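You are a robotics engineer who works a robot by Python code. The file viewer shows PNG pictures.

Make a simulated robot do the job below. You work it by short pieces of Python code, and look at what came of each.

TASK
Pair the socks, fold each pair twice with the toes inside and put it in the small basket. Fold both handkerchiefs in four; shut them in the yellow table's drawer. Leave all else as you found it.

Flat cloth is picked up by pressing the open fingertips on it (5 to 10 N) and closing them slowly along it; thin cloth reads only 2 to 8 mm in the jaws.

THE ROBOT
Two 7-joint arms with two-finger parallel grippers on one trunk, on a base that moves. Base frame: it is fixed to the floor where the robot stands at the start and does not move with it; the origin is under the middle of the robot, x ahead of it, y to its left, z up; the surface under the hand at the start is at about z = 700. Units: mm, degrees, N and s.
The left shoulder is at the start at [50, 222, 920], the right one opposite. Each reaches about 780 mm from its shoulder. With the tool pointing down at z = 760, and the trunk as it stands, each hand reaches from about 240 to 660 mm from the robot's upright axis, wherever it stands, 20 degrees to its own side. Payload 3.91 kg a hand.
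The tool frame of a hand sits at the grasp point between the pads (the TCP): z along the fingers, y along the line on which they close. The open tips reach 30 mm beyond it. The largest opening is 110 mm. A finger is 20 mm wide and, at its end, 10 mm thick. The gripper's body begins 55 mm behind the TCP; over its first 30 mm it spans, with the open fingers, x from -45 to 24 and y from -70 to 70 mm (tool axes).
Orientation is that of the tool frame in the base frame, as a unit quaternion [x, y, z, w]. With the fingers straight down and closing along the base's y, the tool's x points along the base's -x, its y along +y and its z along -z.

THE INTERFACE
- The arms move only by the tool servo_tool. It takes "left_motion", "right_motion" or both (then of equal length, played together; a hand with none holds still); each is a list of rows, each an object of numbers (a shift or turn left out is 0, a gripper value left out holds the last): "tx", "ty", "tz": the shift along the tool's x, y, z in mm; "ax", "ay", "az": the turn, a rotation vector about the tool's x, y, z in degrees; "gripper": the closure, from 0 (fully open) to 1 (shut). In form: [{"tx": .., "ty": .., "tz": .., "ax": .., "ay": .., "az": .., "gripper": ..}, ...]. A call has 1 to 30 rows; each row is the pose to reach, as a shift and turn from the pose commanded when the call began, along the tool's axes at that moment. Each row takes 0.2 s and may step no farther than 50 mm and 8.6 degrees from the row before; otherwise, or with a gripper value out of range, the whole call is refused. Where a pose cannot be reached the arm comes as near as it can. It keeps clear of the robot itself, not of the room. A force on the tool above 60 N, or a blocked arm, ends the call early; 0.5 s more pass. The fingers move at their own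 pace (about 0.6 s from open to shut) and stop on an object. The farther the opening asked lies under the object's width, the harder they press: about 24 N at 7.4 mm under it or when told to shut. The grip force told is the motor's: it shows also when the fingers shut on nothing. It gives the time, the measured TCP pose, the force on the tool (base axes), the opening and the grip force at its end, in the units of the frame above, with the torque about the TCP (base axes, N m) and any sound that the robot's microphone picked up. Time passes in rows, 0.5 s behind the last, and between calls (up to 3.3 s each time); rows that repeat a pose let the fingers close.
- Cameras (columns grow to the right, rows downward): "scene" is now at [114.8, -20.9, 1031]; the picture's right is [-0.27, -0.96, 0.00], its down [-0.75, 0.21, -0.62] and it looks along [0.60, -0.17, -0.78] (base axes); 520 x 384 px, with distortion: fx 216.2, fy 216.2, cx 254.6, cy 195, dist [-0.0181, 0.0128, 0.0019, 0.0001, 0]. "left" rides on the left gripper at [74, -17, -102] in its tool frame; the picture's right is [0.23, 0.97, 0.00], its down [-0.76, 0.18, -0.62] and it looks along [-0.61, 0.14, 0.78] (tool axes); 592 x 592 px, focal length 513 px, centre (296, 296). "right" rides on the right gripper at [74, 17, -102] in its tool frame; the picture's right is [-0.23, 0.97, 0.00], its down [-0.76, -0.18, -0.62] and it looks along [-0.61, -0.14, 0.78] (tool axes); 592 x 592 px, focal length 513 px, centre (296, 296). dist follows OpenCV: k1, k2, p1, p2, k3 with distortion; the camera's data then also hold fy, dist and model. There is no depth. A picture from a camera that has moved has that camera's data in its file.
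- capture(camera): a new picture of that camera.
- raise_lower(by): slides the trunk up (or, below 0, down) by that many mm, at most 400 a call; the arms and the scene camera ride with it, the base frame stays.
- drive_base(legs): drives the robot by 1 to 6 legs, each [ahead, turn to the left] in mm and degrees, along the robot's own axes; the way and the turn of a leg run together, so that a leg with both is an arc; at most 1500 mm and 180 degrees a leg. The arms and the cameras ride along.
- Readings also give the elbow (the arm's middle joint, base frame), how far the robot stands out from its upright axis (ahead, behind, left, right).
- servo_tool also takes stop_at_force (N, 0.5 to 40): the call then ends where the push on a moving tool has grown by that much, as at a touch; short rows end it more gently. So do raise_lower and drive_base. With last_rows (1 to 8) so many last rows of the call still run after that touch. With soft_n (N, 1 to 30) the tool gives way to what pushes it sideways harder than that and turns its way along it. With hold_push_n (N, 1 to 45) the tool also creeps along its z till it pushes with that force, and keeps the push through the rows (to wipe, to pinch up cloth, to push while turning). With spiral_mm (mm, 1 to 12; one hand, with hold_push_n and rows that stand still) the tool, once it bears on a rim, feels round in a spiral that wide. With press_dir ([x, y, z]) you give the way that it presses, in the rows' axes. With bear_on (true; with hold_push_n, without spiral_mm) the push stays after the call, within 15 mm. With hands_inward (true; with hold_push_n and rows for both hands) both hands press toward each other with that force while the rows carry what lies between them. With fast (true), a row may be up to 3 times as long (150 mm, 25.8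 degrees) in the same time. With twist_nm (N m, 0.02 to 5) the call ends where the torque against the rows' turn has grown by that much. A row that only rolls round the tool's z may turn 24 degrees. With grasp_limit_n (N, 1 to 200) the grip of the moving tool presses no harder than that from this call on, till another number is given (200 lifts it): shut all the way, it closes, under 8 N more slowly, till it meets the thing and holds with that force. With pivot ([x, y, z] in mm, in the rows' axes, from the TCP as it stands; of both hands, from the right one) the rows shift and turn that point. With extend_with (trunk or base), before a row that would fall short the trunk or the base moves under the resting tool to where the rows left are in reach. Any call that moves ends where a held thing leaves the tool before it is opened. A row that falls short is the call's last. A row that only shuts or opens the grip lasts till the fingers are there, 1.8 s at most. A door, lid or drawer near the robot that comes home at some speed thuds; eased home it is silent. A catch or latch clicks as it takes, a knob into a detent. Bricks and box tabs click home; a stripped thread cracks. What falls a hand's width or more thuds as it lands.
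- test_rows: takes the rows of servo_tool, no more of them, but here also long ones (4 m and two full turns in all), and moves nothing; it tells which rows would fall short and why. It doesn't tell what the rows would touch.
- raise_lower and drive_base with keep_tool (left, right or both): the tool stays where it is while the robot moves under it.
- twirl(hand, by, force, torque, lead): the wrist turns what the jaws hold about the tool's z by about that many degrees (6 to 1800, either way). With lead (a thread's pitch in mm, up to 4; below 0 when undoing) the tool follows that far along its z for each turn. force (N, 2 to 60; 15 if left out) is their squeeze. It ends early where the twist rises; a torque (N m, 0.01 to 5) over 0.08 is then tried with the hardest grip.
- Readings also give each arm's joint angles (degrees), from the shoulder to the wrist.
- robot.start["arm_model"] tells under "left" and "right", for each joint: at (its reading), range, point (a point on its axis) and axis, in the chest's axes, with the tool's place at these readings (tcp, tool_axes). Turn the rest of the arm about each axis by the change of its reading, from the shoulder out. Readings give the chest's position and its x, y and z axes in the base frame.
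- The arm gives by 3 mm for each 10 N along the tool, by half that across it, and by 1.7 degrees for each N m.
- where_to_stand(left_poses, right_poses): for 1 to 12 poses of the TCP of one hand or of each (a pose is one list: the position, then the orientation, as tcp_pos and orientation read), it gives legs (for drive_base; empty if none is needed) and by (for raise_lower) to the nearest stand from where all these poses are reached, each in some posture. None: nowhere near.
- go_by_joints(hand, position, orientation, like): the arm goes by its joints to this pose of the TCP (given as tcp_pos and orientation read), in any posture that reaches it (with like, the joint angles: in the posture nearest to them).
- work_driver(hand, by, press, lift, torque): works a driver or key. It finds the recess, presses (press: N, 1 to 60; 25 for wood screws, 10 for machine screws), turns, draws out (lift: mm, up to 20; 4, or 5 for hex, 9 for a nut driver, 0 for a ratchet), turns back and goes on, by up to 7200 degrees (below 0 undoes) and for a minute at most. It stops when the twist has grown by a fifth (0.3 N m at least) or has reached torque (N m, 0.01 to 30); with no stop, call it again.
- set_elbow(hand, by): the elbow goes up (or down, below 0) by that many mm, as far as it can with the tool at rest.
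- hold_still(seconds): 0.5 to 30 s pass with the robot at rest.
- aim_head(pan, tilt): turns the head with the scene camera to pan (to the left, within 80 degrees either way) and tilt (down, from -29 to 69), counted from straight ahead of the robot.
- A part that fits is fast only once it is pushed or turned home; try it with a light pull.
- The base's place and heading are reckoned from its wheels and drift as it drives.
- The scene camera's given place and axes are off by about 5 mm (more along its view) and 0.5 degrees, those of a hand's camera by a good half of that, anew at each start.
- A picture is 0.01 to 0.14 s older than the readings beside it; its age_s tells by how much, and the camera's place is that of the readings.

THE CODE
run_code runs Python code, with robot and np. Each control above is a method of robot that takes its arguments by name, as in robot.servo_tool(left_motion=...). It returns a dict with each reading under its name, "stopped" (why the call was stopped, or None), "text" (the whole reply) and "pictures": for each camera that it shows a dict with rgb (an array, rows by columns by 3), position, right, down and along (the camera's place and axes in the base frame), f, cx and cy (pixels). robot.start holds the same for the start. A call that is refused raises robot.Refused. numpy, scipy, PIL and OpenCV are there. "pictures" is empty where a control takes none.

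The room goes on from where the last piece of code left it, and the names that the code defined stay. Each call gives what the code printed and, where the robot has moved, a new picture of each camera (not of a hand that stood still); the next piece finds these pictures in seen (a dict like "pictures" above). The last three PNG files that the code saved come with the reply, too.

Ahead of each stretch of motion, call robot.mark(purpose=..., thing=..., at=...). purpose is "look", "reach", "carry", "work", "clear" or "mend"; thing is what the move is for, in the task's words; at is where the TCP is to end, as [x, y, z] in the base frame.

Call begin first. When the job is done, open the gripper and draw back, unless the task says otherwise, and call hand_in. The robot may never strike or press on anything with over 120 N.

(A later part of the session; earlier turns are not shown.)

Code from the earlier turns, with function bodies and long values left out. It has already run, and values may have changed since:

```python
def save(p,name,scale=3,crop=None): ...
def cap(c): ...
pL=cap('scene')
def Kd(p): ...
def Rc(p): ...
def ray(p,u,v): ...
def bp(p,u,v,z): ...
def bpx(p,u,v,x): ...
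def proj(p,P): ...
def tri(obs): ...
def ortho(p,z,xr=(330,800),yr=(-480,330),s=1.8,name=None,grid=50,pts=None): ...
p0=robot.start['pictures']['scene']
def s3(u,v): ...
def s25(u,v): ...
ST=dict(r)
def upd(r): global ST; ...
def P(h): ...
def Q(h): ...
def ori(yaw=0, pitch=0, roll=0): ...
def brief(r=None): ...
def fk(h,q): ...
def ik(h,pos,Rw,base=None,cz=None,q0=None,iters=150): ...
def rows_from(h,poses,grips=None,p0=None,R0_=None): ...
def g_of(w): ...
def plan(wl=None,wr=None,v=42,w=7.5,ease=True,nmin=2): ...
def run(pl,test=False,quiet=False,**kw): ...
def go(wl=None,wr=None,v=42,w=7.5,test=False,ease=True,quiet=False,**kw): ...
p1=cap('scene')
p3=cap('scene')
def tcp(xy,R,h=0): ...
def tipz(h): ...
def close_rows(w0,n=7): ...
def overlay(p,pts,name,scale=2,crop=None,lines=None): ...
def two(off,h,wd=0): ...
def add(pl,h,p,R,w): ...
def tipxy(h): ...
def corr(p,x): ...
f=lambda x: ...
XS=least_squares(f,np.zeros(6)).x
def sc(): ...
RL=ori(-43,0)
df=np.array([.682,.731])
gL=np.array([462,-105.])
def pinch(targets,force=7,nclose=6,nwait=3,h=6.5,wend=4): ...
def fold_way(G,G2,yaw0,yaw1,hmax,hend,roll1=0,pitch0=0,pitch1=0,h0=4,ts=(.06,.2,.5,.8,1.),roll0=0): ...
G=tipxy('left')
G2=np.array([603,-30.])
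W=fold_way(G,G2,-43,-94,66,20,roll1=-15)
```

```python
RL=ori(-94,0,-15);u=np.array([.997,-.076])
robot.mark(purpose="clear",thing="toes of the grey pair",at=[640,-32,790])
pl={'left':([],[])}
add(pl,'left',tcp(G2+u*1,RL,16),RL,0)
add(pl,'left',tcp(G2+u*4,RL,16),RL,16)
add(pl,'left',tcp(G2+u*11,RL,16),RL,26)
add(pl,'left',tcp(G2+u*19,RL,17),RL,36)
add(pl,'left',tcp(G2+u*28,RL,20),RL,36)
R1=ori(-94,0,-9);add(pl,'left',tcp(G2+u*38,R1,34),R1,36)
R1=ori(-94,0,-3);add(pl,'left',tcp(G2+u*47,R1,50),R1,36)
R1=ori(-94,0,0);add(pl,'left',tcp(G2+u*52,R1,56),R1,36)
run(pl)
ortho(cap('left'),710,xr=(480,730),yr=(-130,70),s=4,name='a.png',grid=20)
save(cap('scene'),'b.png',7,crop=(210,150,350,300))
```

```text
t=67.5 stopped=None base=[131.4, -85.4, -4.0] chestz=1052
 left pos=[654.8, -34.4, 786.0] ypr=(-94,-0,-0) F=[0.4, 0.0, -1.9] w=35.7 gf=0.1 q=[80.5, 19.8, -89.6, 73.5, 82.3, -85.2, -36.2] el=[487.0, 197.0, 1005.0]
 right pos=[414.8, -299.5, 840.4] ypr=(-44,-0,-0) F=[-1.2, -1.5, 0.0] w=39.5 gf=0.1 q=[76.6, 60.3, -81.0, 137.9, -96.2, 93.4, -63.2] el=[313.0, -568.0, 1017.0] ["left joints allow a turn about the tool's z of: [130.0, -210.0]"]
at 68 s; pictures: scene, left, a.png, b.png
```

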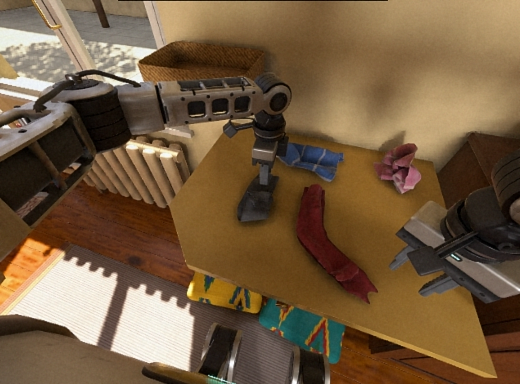

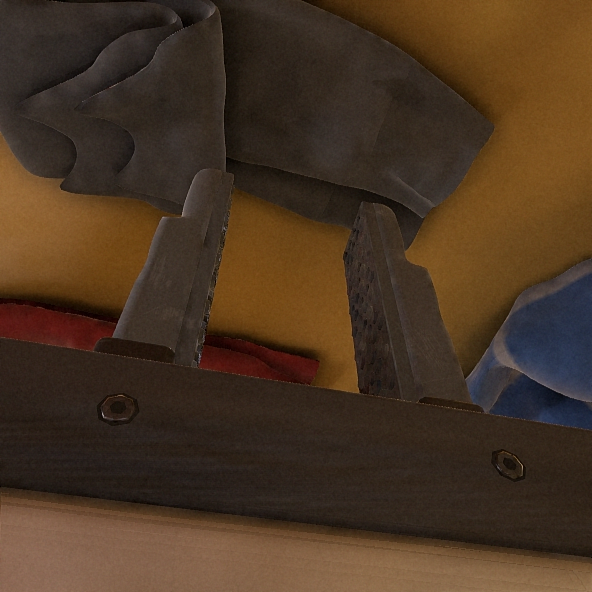

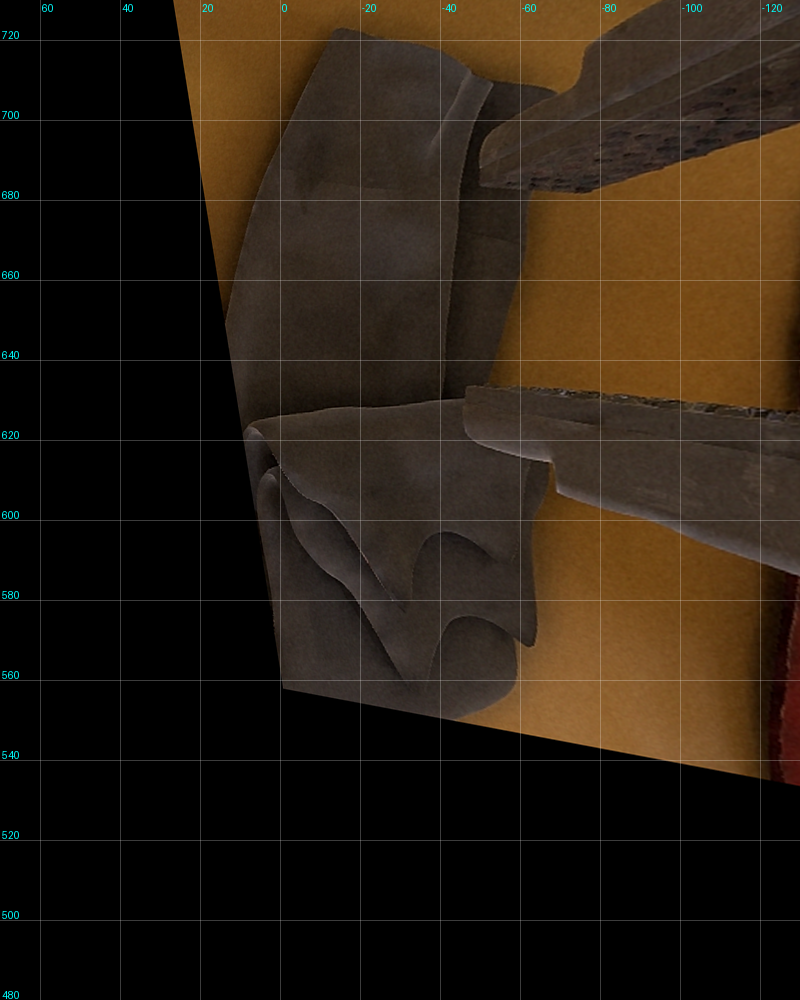

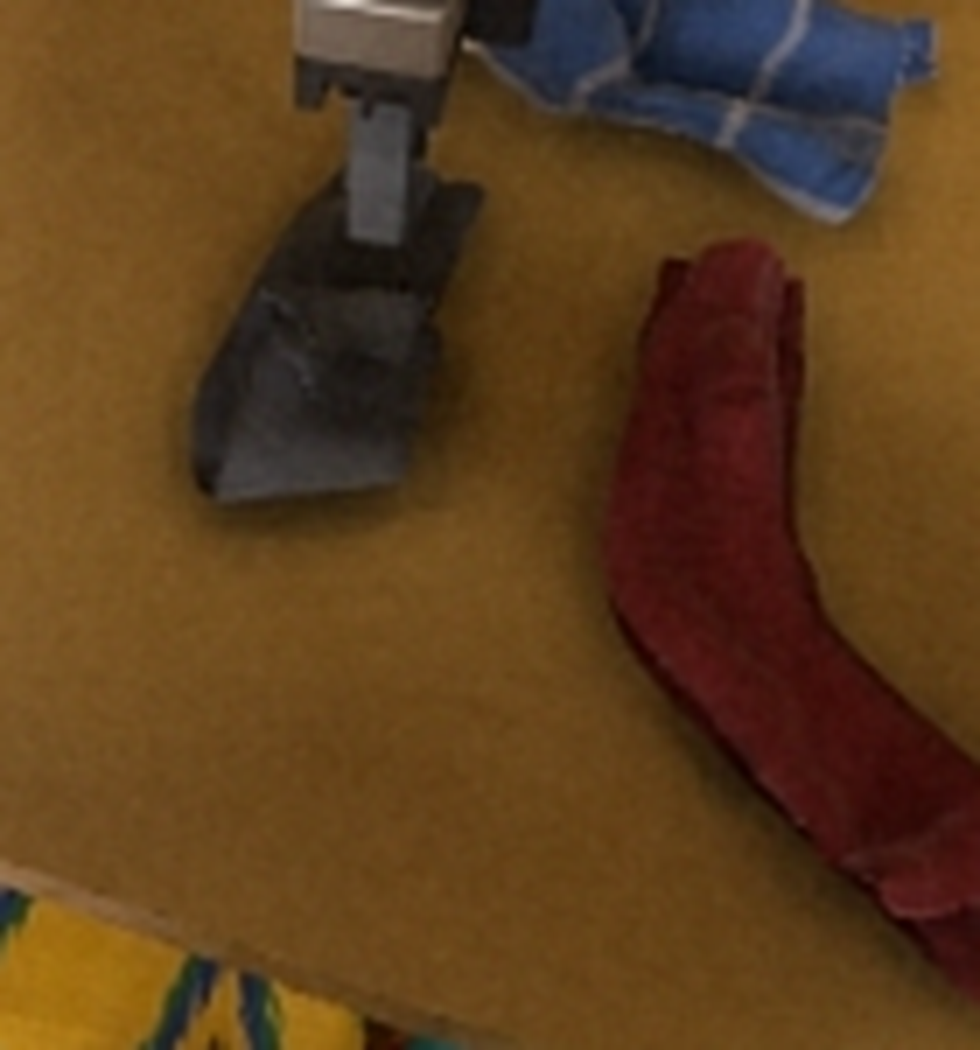

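```python
ortho(sc(),708,xr=(480,730),yr=(-130,70),s=4,name='b.png',grid=20)
E=np.array([539,-19.]);dn=np.array([.934,.358]);RL=ori(-69,0,11)
c=E+dn*4
robot.mark(purpose="reach",thing="heel end of the grey pair",at=list(map(float,tcp(c,RL,5))))
go([(tcp(c+dn*25,ori(-75,0,8),56),ori(-75,0,8),40),(tcp(c,RL,30),RL,40)])
ortho(cap('left'),708,xr=(480,660),yr=(-110,70),s=5,name='a.png',grid=20,pts=[c+dn*20,c+dn*30,c-dn*20])
```

```text
t=69.2 stopped=None base=[131.4, -85.4, -4.0] chestz=1052
 left pos=[537.9, -19.2, 758.7] ypr=(-69,0,11) F=[0.5, 1.4, -1.8] w=39.7 gf=0.1 q=[76.0, 30.8, -95.3, 111.6, 63.3, -86.0, 18.2] el=[465.0, 252.0, 986.0]
 right pos=[414.9, -299.5, 840.5] ypr=(-44,-0,-0) F=[-1.5, -1.5, -0.2] w=39.5 gf=0.0 q=[76.7, 60.3, -81.0, 137.9, -96.2, 93.4, -63.2] el=[313.0, -568.0, 1017.0] ["left joints allow a turn about the tool's z of: [200.0, -180.0]"]
at 69 s; pictures: scene, left, b.png, a.png
```

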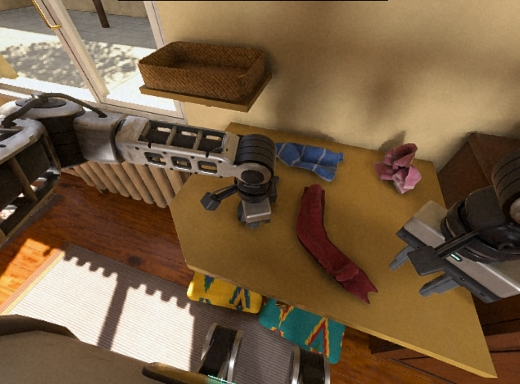

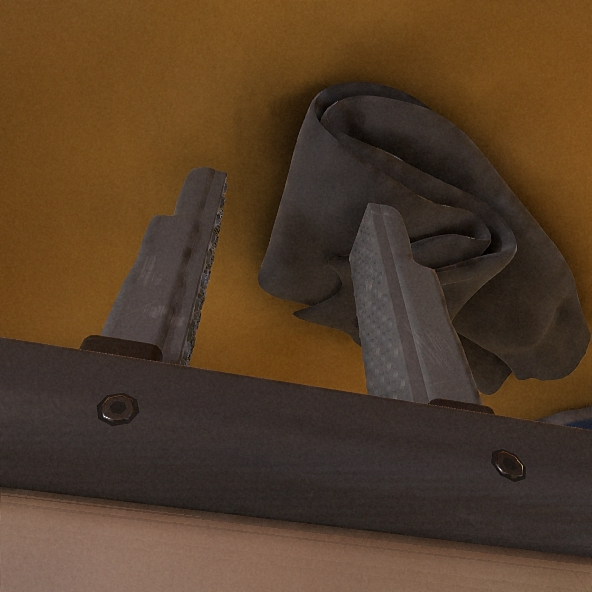

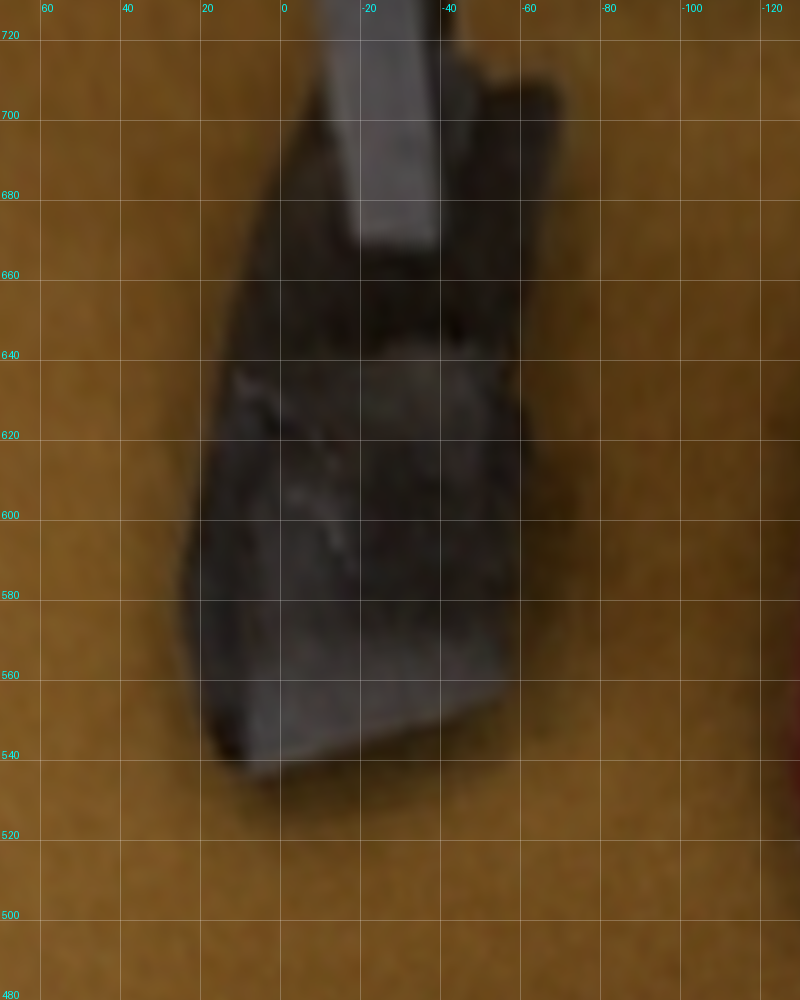

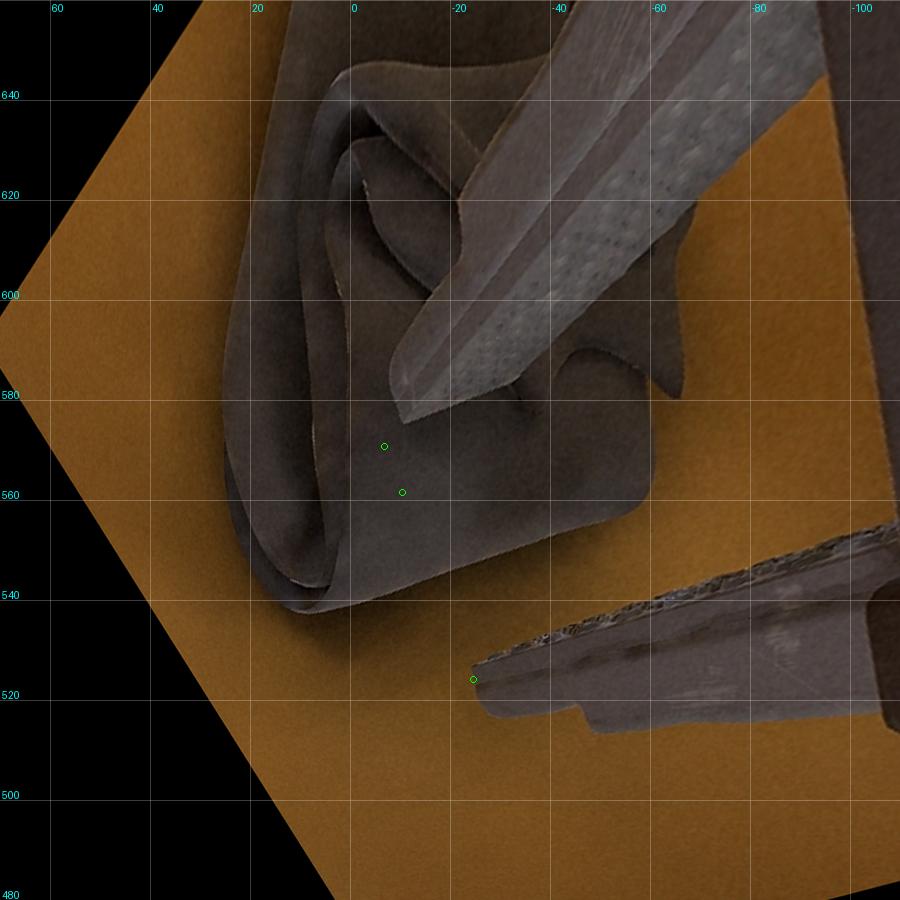

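```python
E=np.array([542,-15.]);dn=np.array([.957,.289]);RL=ori(-73,0,11);c=E+dn*3
r=pinch({'left':(c,RL,40,1)},force=7,h=8,wend=10,nclose=5)
save(cap('left'),'a.png',1.5)
```

```text
t=76.7 stopped=None base=[131.4, -85.4, -4.0] chestz=1052
 left pos=[554.7, -12.1, 735.5] ypr=(-73,-0,11) F=[-2.2, 0.7, 6.8] w=8.3 gf=4.0 q=[74.1, 31.2, -96.6, 107.0, 61.4, -82.1, 10.7] el=[462.0, 254.0, 977.0]
 right pos=[414.8, -299.4, 840.2] ypr=(-44,-0,-0) F=[-0.8, -1.5, 0.1] w=39.5 gf=0.1 q=[76.6, 60.2, -81.0, 137.8, -96.3, 93.4, -63.2] el=[313.0, -568.0, 1017.0] ["left joints allow a turn about the tool's z of: [190.0, -200.0]"]
{'left': 706.0}
at 77 s; pictures: scene, left, a.png
```

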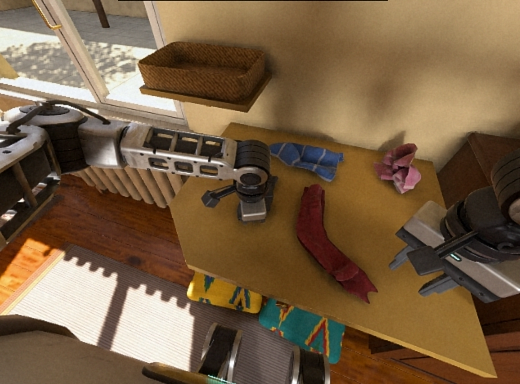

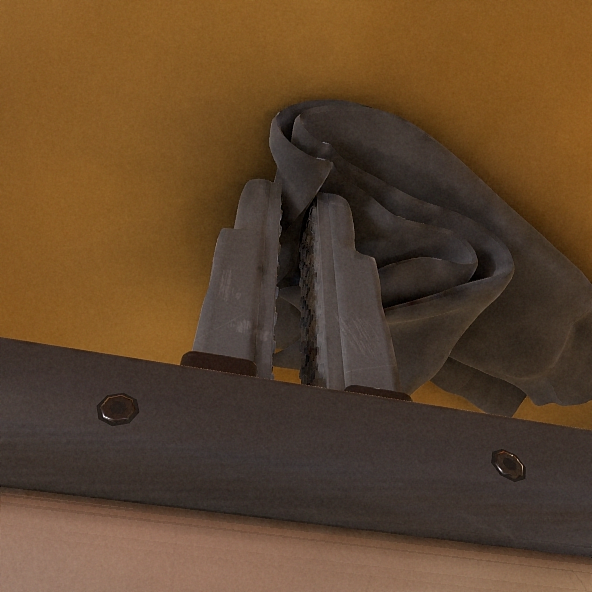

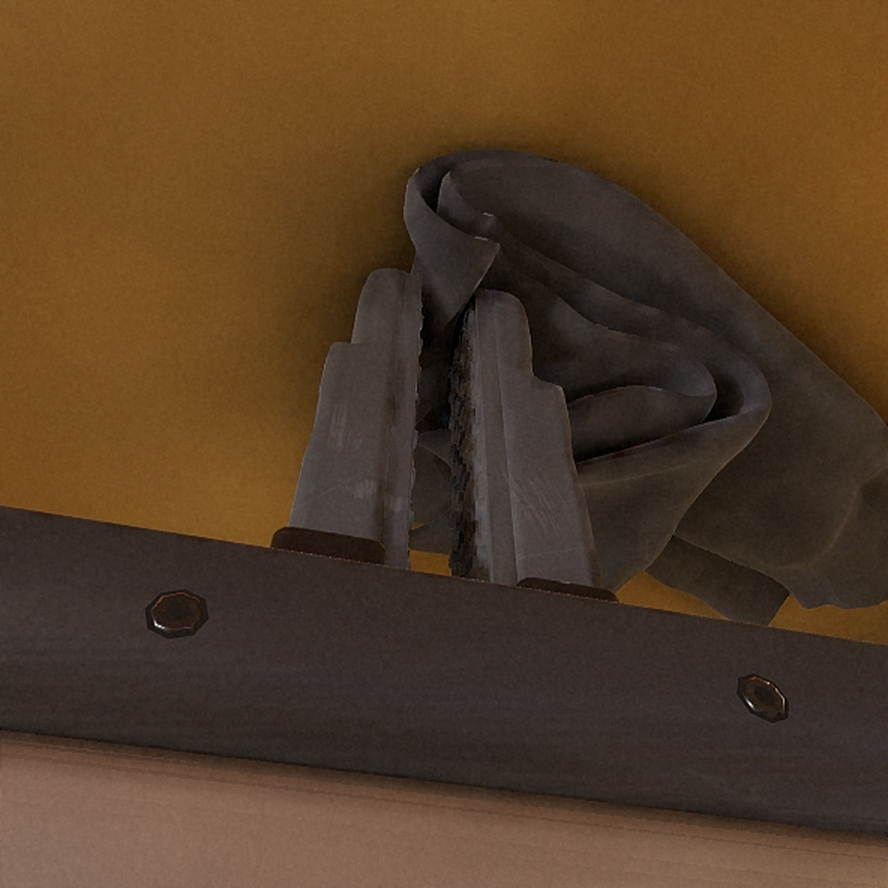

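```python
G=tipxy('left');pull=np.array([-80,0.]);G1=G+pull;G2=np.array([695,-28.])+pull;print(G)
robot.mark(purpose="work",thing="second fold of the grey pair",at=[float(G2[0]),float(G2[1]),756])
go([(tcp(G+.15*pull,RL,11),RL,0),(tcp(G1,RL,14),RL,0)],v=22,quiet=True)
W=fold_way(G1,G2,-73,-113,78,30,roll0=11,roll1=-14,h0=14)
go(W,v=16,w=6)
ortho(cap('left'),715,xr=(480,700),yr=(-120,70),s=4,name='a.png',grid=20)
save(cap('scene'),'b.png',7,crop=(200,150,340,300))
```

```text
[560.20767806 -10.3802909 ]
t=81.3 stopped=None base=[131.4, -85.4, -4.0] chestz=1052
 left pos=[621.9, -31.5, 758.4] ypr=(-113,0,-14) F=[0.2, 0.2, -0.4] w=5.0 gf=22.7 q=[77.9, 15.2, -91.4, 66.1, 88.8, -93.1, -58.0] el=[488.0, 174.0, 990.0]
 right pos=[415.1, -299.3, 840.0] ypr=(-44,-0,-0) F=[-0.3, -0.6, -0.2] w=39.5 gf=0.1 q=[76.6, 60.2, -81.0, 137.9, -96.3, 93.4, -63.2] el=[313.0, -568.0, 1017.0] ["left joints allow a turn about the tool's z of: [110.0, -230.0]"]
at 81 s; pictures: scene, left, a.png, b.png
```

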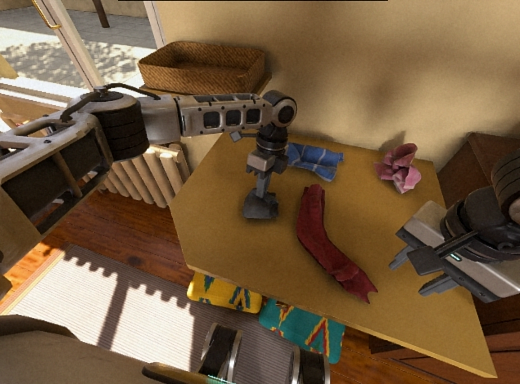

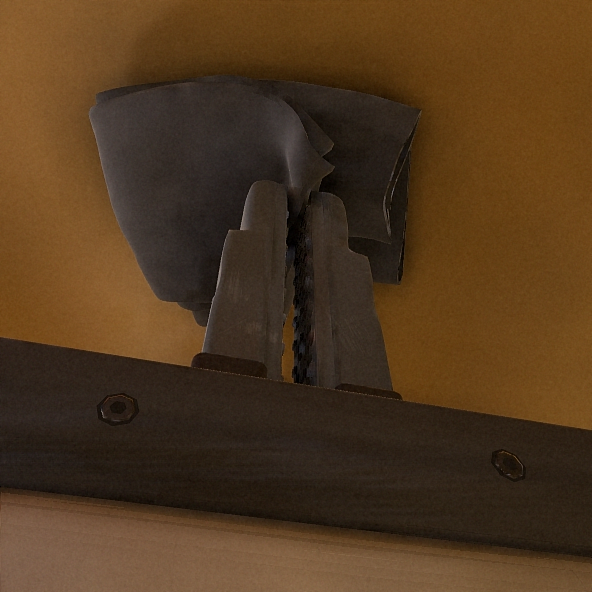

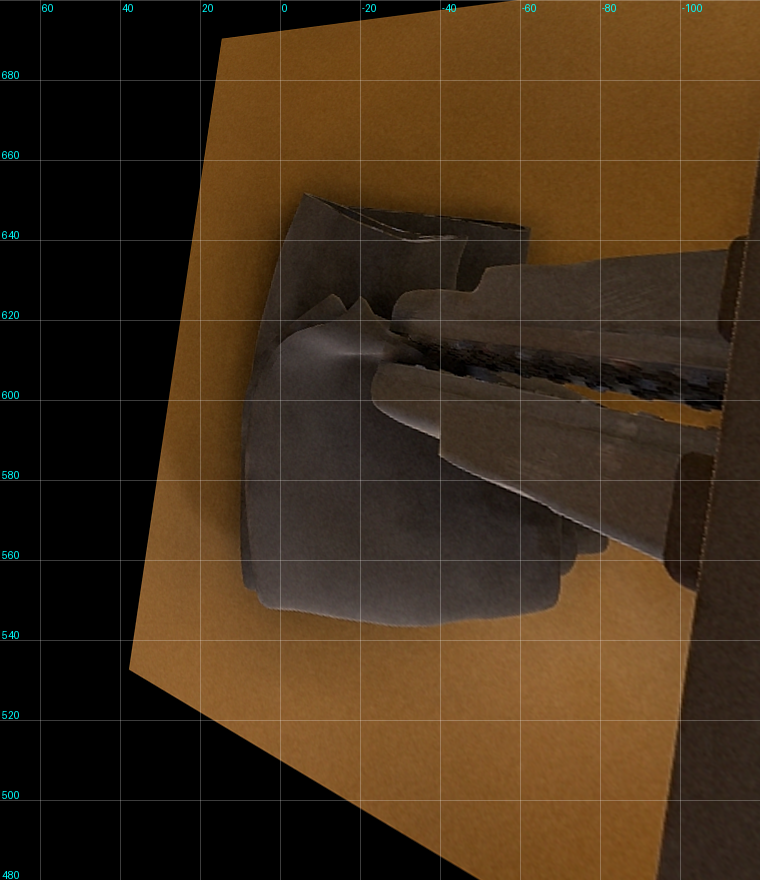

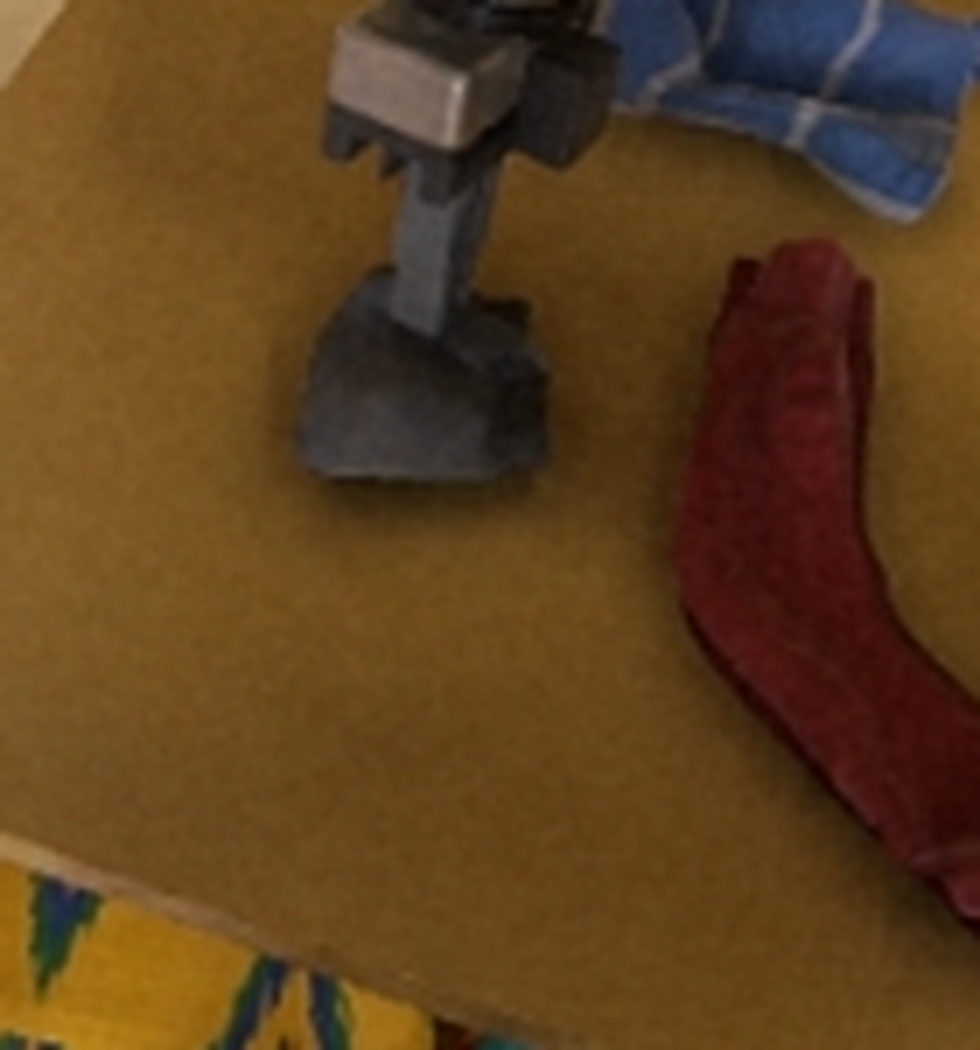

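```python
G3=G2+[11,-10];RL=ori(-101,0,-18);u=np.array([.98,-.19])
go([(tcp(G3,RL,24),RL,0)],v=8,w=4,quiet=True)
robot.mark(purpose="clear",thing="grey pair",at=[620,-40,800])
pl={'left':([],[])}
add(pl,'left',tcp(G3+u*3,RL,22),RL,14)
add(pl,'left',tcp(G3+u*9,RL,22),RL,24)
add(pl,'left',tcp(G3+u*16,RL,24),RL,32)
R1=ori(-98,0,-14);add(pl,'left',tcp(G3+u*22,R1,32),R1,32)
R1=ori(-95,0,-8);add(pl,'left',tcp(G3+u*20,R1,52),R1,40)
R1=ori(-92,0,-2);add(pl,'left',tcp(G3+u*2,R1,68),R1,60)
R1=ori(-90,0,0);add(pl,'left',tcp(G3-u*16,R1,74),R1,80)
run(pl)
ortho(cap('left'),715,xr=(500,700),yr=(-130,60),s=4,name='a.png',grid=20)
save(cap('scene'),'b.png',7,crop=(200,150,340,300))
```

```text
t=84.6 stopped=None base=[131.4, -85.4, -4.0] chestz=1052
 left pos=[610.3, -34.3, 804.3] ypr=(-90,0,0) F=[2.0, 0.9, -0.9] w=80.0 gf=0.0 q=[82.7, 25.2, -90.7, 88.6, 83.2, -85.9, -22.2] el=[481.0, 224.0, 1016.0]
 right pos=[415.1, -299.4, 840.0] ypr=(-44,-0,-0) F=[-0.2, -0.5, -0.3] w=39.5 gf=0.0 q=[76.6, 60.3, -81.0, 137.8, -96.2, 93.4, -63.2] el=[313.0, -568.0, 1017.0] ["left joints allow a turn about the tool's z of: [150.0, -190.0]"]
at 85 s; pictures: scene, left, a.png, b.png
```

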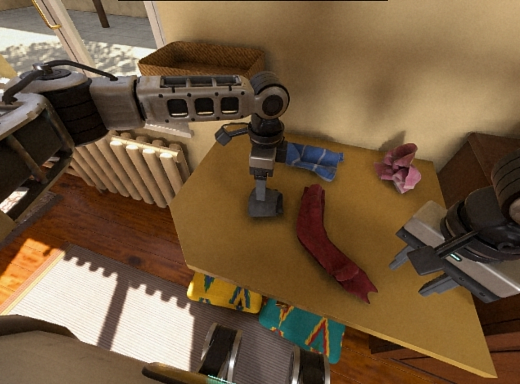

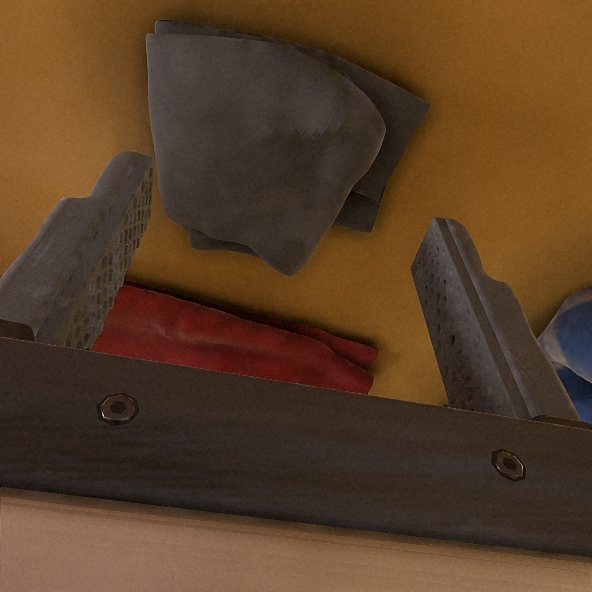

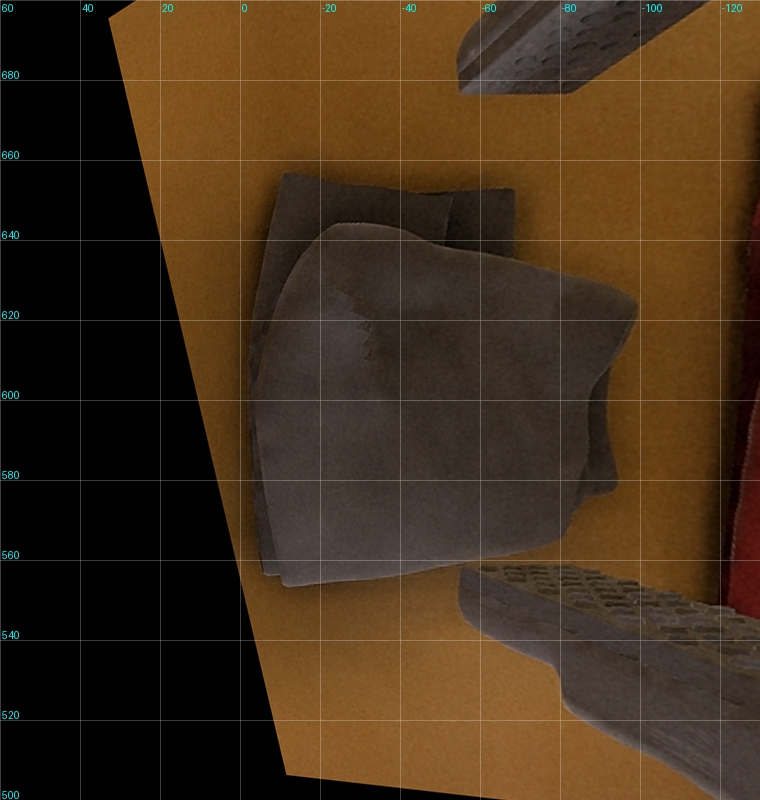

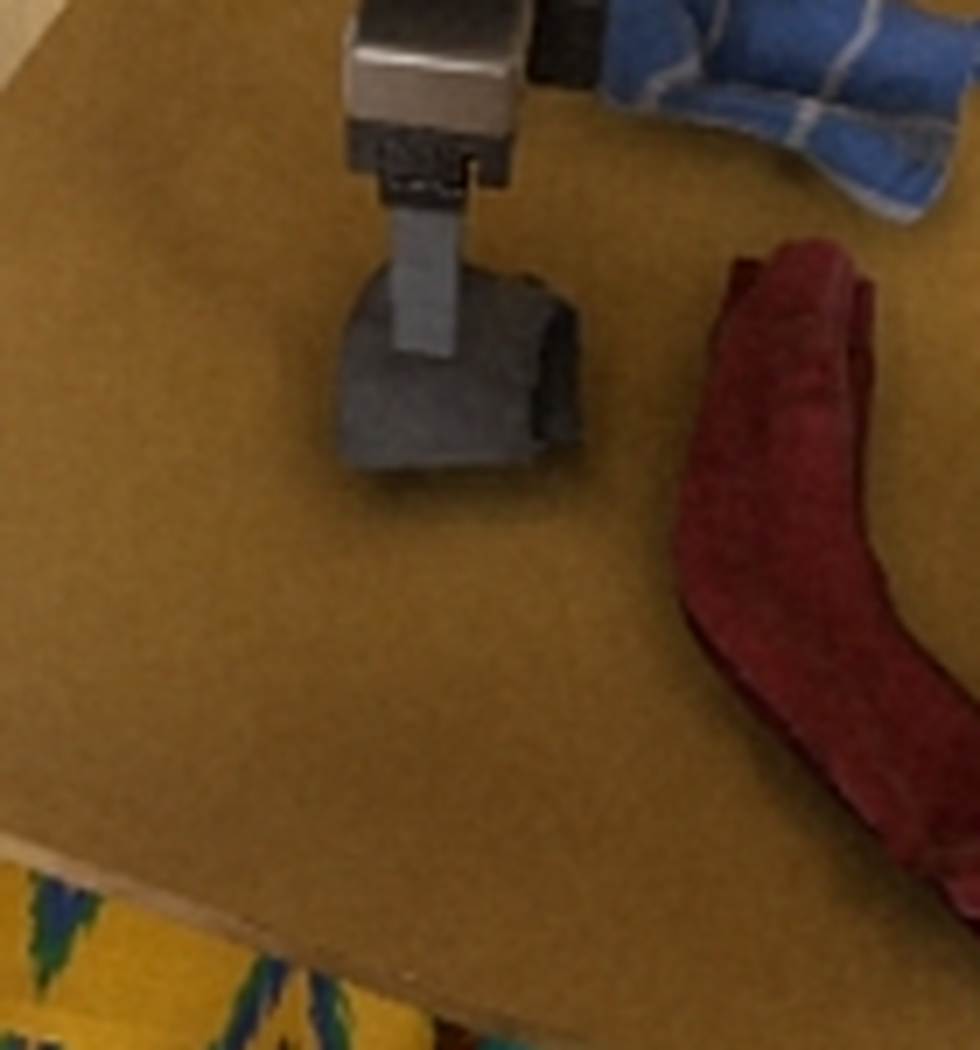

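```python
p5=sc();pl5=cap('left')
ortho(p5,715,xr=(500,700),yr=(-130,60),s=4,name='a.png',grid=20)
def z7(u,v,c=(200,150)): return (c[0]+u/7-.5,c[1]+v/7-.5)
print('heel inner corner',tri([(pl5,292,274),(p5,*z7(565,305))]))
print('spine left top',tri([(pl5,148,37),(p5,*z7(350,462))]))
print('spine right top',tri([(pl5,168,218),(p5,*z7(532,455))]))
print('poking bit',tri([(pl5,193,248),(p5,*z7(580,440))]))
pB=corr(seen['scene'],XS)
save(p5,'b.png',7,crop=(120,25,290,125))
```

```text
heel inner corner (array([620.26260323, -81.21593263, 737.0272192 ]), [array([-1.3, -2.8]), array([ 0.4, -0.4])])
spine left top (array([553.68277016, -12.39435148, 712.11523005]), [array([ 0. , -0.2]), array([ 0., -0.])])
spine right top (array([565.79628266, -77.49009249, 717.77836066]), [array([-2.1, -4.7]), array([ 0.7, -0.5])])
poking bit (array([577.58873294, -93.30667671, 714.02077963]), [array([-1.4, -3.2]), array([ 0.5, -0.4])])
at 85 s; pictures: a.png, b.png
```

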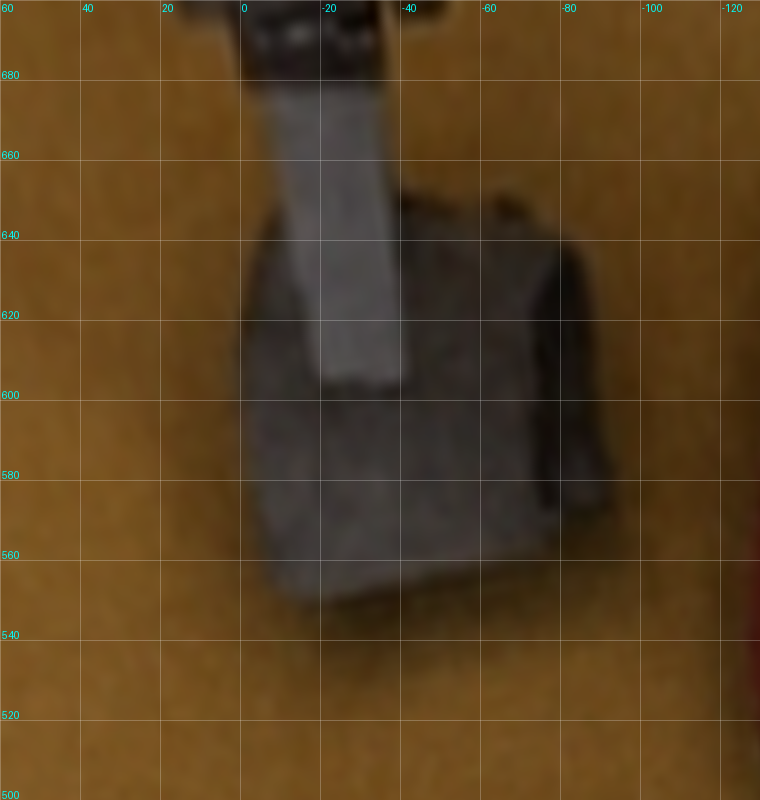

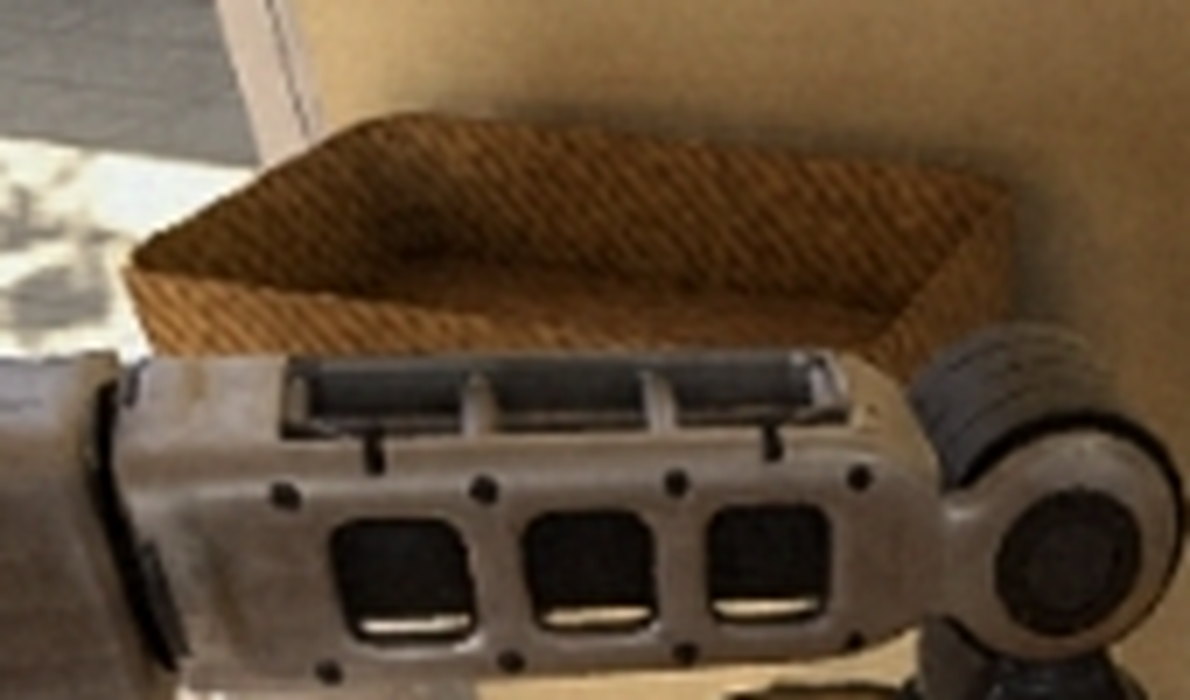

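```python
def by_edge(A,R,w,side=1):
    """TCP with the pad's tip edge of the finger on the tool's side*y at the point A"""
    return np.array(A,float)-side*w/2*R.apply([0,1,0])-30*R.apply([0,0,1])
def edge_of(h,side=1):
    R=Q(h);return P(h)+side*ST[h+'_gripper_width']/2*R.apply([0,1,0])+30*R.apply([0,0,1])
A=np.array([596,-38,714.]);RL=ori(-78,0,10)
robot.mark(purpose="reach",thing="folded grey pair",at=list(map(float,by_edge(A,RL,54))))
go([(by_edge(A+[0,0,45],RL,54),RL,54),(by_edge(A+[0,0,22],RL,54),RL,54)],v=30)
p6=sc();save(p6,'b.png',7,crop=(120,25,290,125))
ortho(cap('left'),720,xr=(500,700),yr=(-130,60),s=4,name='a.png',grid=20,pts=[A,A-[53,11,0]])
```

```text
t=86.1 stopped=None base=[131.4, -85.4, -4.0] chestz=1052
 left pos=[564.4, -45.0, 760.9] ypr=(-78,-0,10) F=[1.0, 1.4, 0.7] w=54.1 gf=0.1 q=[78.3, 25.8, -95.9, 102.8, 67.5, -82.8, 5.5] el=[476.0, 227.0, 994.0]
 right pos=[415.1, -299.4, 840.0] ypr=(-44,-0,-0) F=[-0.2, -0.6, -0.3] w=39.5 gf=0.1 q=[76.6, 60.2, -81.0, 137.9, -96.3, 93.4, -63.2] el=[313.0, -568.0, 1017.0] ["left joints allow a turn about the tool's z of: [180.0, -190.0]"]
at 86 s; pictures: scene, left, b.png, a.png
```

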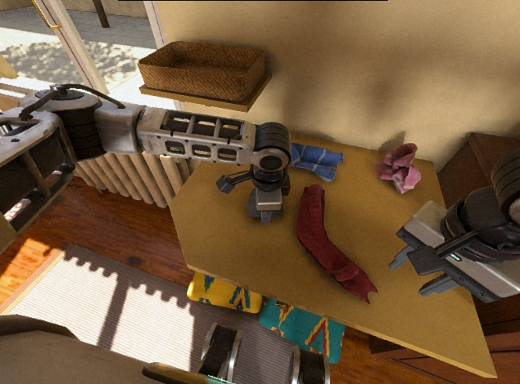

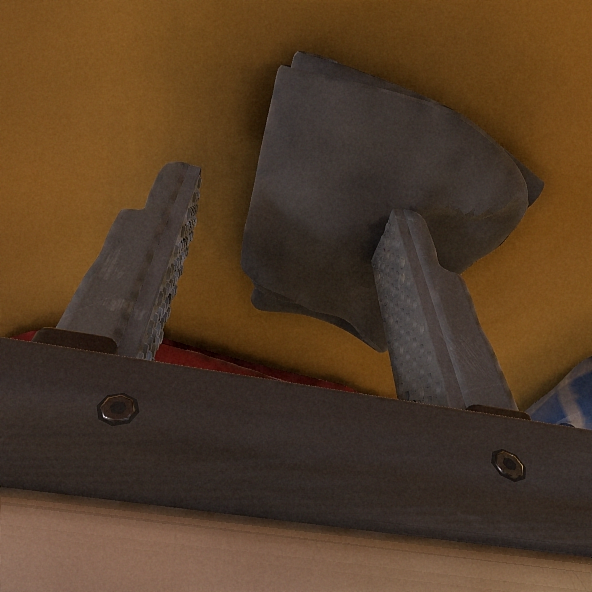

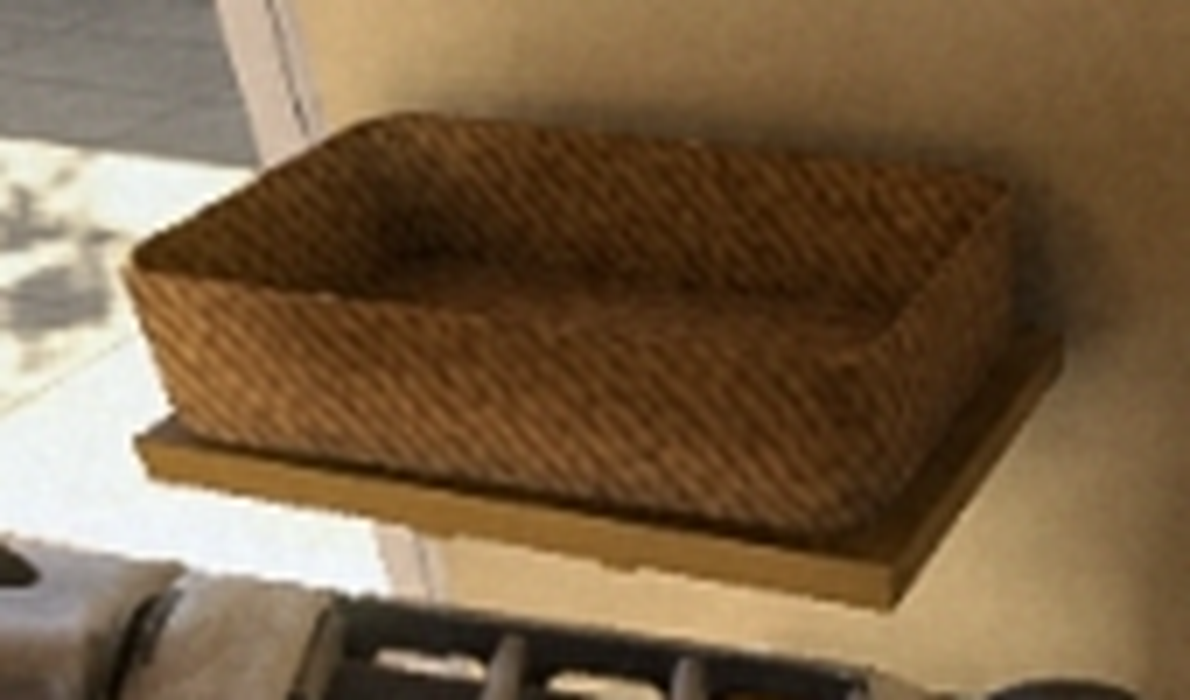

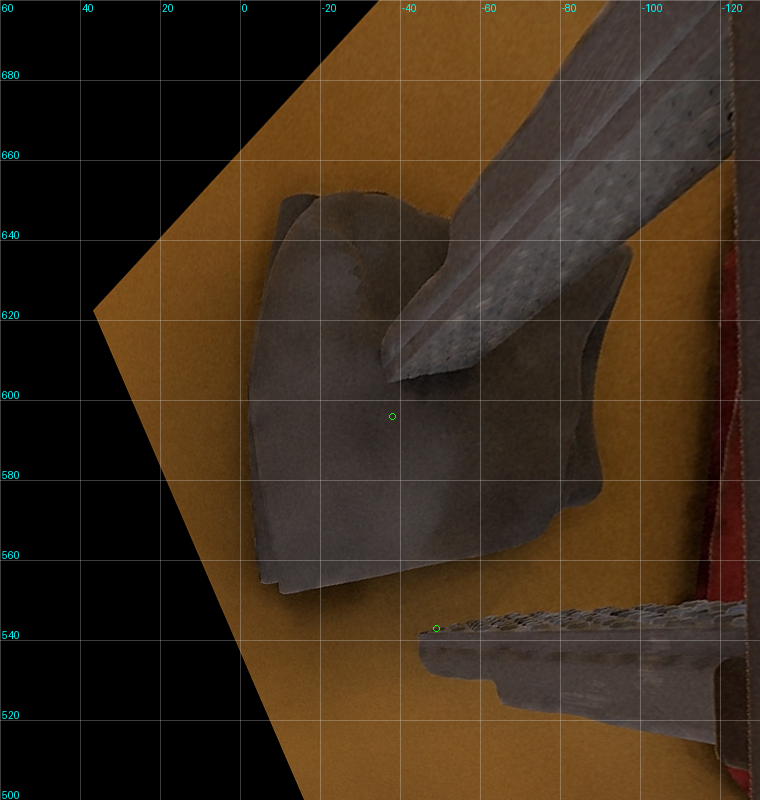

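```python
cL,c0,c1,c3=[corr(p,XS) for p in(pL,p0,p1,p3)]
b7=lambda u,v:z7(u,v,(120,25))
print('shelf FR top',tri([(p6,*b7(892,570)),(cL,*s25(1020,428)),(c0,*s3(462,62)),(c1,*s3(622,232))]))
print('shelf FR bottom',tri([(p6,*b7(890,608)),(cL,*s25(1018,443)),(c0,*s3(463,88)),(c1,*s3(619,244))]))
print('shelf BR top',tri([(p6,*b7(1062,342)),(cL,*s25(1058,388)),(c0,*s3(503,8)),(c1,*s3(645,145))]))
print('shelf FL top',tri([(p6,*b7(135,438)),(cL,*s25(747,378)),(c1,*s3(272,224))]))
print('rim FL',tri([(p6,*b7(125,266)),(c1,*s3(251,142)),(cL,*s25(763,333))]))
print('rim BR',tri([(p6,*b7(1003,188)),(c1,*s3(620,78)),(cL,*s25(1053,338))]))
print('rim BL',tri([(p6,*b7(400,115)),(c1,*s3(338,76)),(cL,*s25(825,317))]))
ortho(p6,966,xr=(680,1020),yr=(-40,400),s=2,name='a.png')
ortho(p6,903,xr=(680,1020),yr=(-40,400),s=2,name='b.png')
A=np.array([596,-40,716.])
pz=Q('left').inv().apply([0,0,-1])
poses=[(by_edge(A+[0,0,10],RL,54),RL),(by_edge(A+[0,0,2],RL,54),RL)]+[(by_edge(A+[0,0,-.1*i],RL,54),RL) for i in range(4)]
r=upd(robot.servo_tool(left_motion=rows_from('left',poses),hold_push_n=6,press_dir=[float(a) for a in pz]));brief(r);print(edge_of('left'),edge_of('left',-1))
```

```text
shelf FR top (array([742.61081907,  26.37785077, 895.91603741]), [array([0.5, 0.6]), array([1.1, 2.1]), array([-1. , -0.9]), array([-1.4, -1.7])])
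shelf FR bottom (array([743.73485943,  28.45482029, 881.76029849]), [array([0.1, 0.3]), array([-0.8,  1.3]), array([ 0.1, -1.6]), array([-0.3, -0.5])])
shelf BR top (array([966.3848815 ,  -5.34550759, 890.37638086]), [array([0.3, 0.1]), array([-0.4,  2.3]), array([-1.7, -2.4]), array([ 0.3, -0.8])])
shelf FL top (array([791.76814627, 336.95568469, 896.65157636]), [array([0.5, 0.4]), array([ 0.1, -0.2]), array([-0.6, -0.1])])
rim FL (array([809.63787738, 326.76817249, 953.31643655]), [array([ 0.2, -0.2]), array([-0.7,  0.4]), array([ 0.4, -0. ])])
rim BR (array([919.89824778,  15.96092354, 962.34820523]), [array([0.5, 0.1]), array([-1.5, -0.2]), array([1.1, 0.3])])
rim BL (array([1006.51893   ,  305.46830957,  951.82732334]), [array([-0.3, -0.4]), array([-0.7, -0.3]), array([0.5, 0.6])])
t=87.4 stopped=None base=[131.4, -85.4, -4.0] chestz=1052
 left pos=[565.1, -47.3, 738.7] ypr=(-78,-0,11) F=[-0.9, 2.3, 5.6] w=54.1 gf=0.0 q=[75.9, 24.7, -97.3, 101.1, 64.0, -81.0, 6.6] el=[475.0, 222.0, 981.0]
 right pos=[414.8, -299.3, 840.0] ypr=(-44,-0,-0) F=[0.0, -0.7, -0.5] w=39.5 gf=0.2 q=[76.6, 60.2, -81.0, 137.8, -96.3, 93.4, -63.2] el=[313.0, -568.0, 1016.0] ["left joints allow a turn about the tool's z of: [180.0, -210.0]"]
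[596.45437223 -40.3361293  714.20285023] [544.51830732 -51.7345995  704.22637597]
at 88 s; pictures: scene, left, a.png, b.png
```

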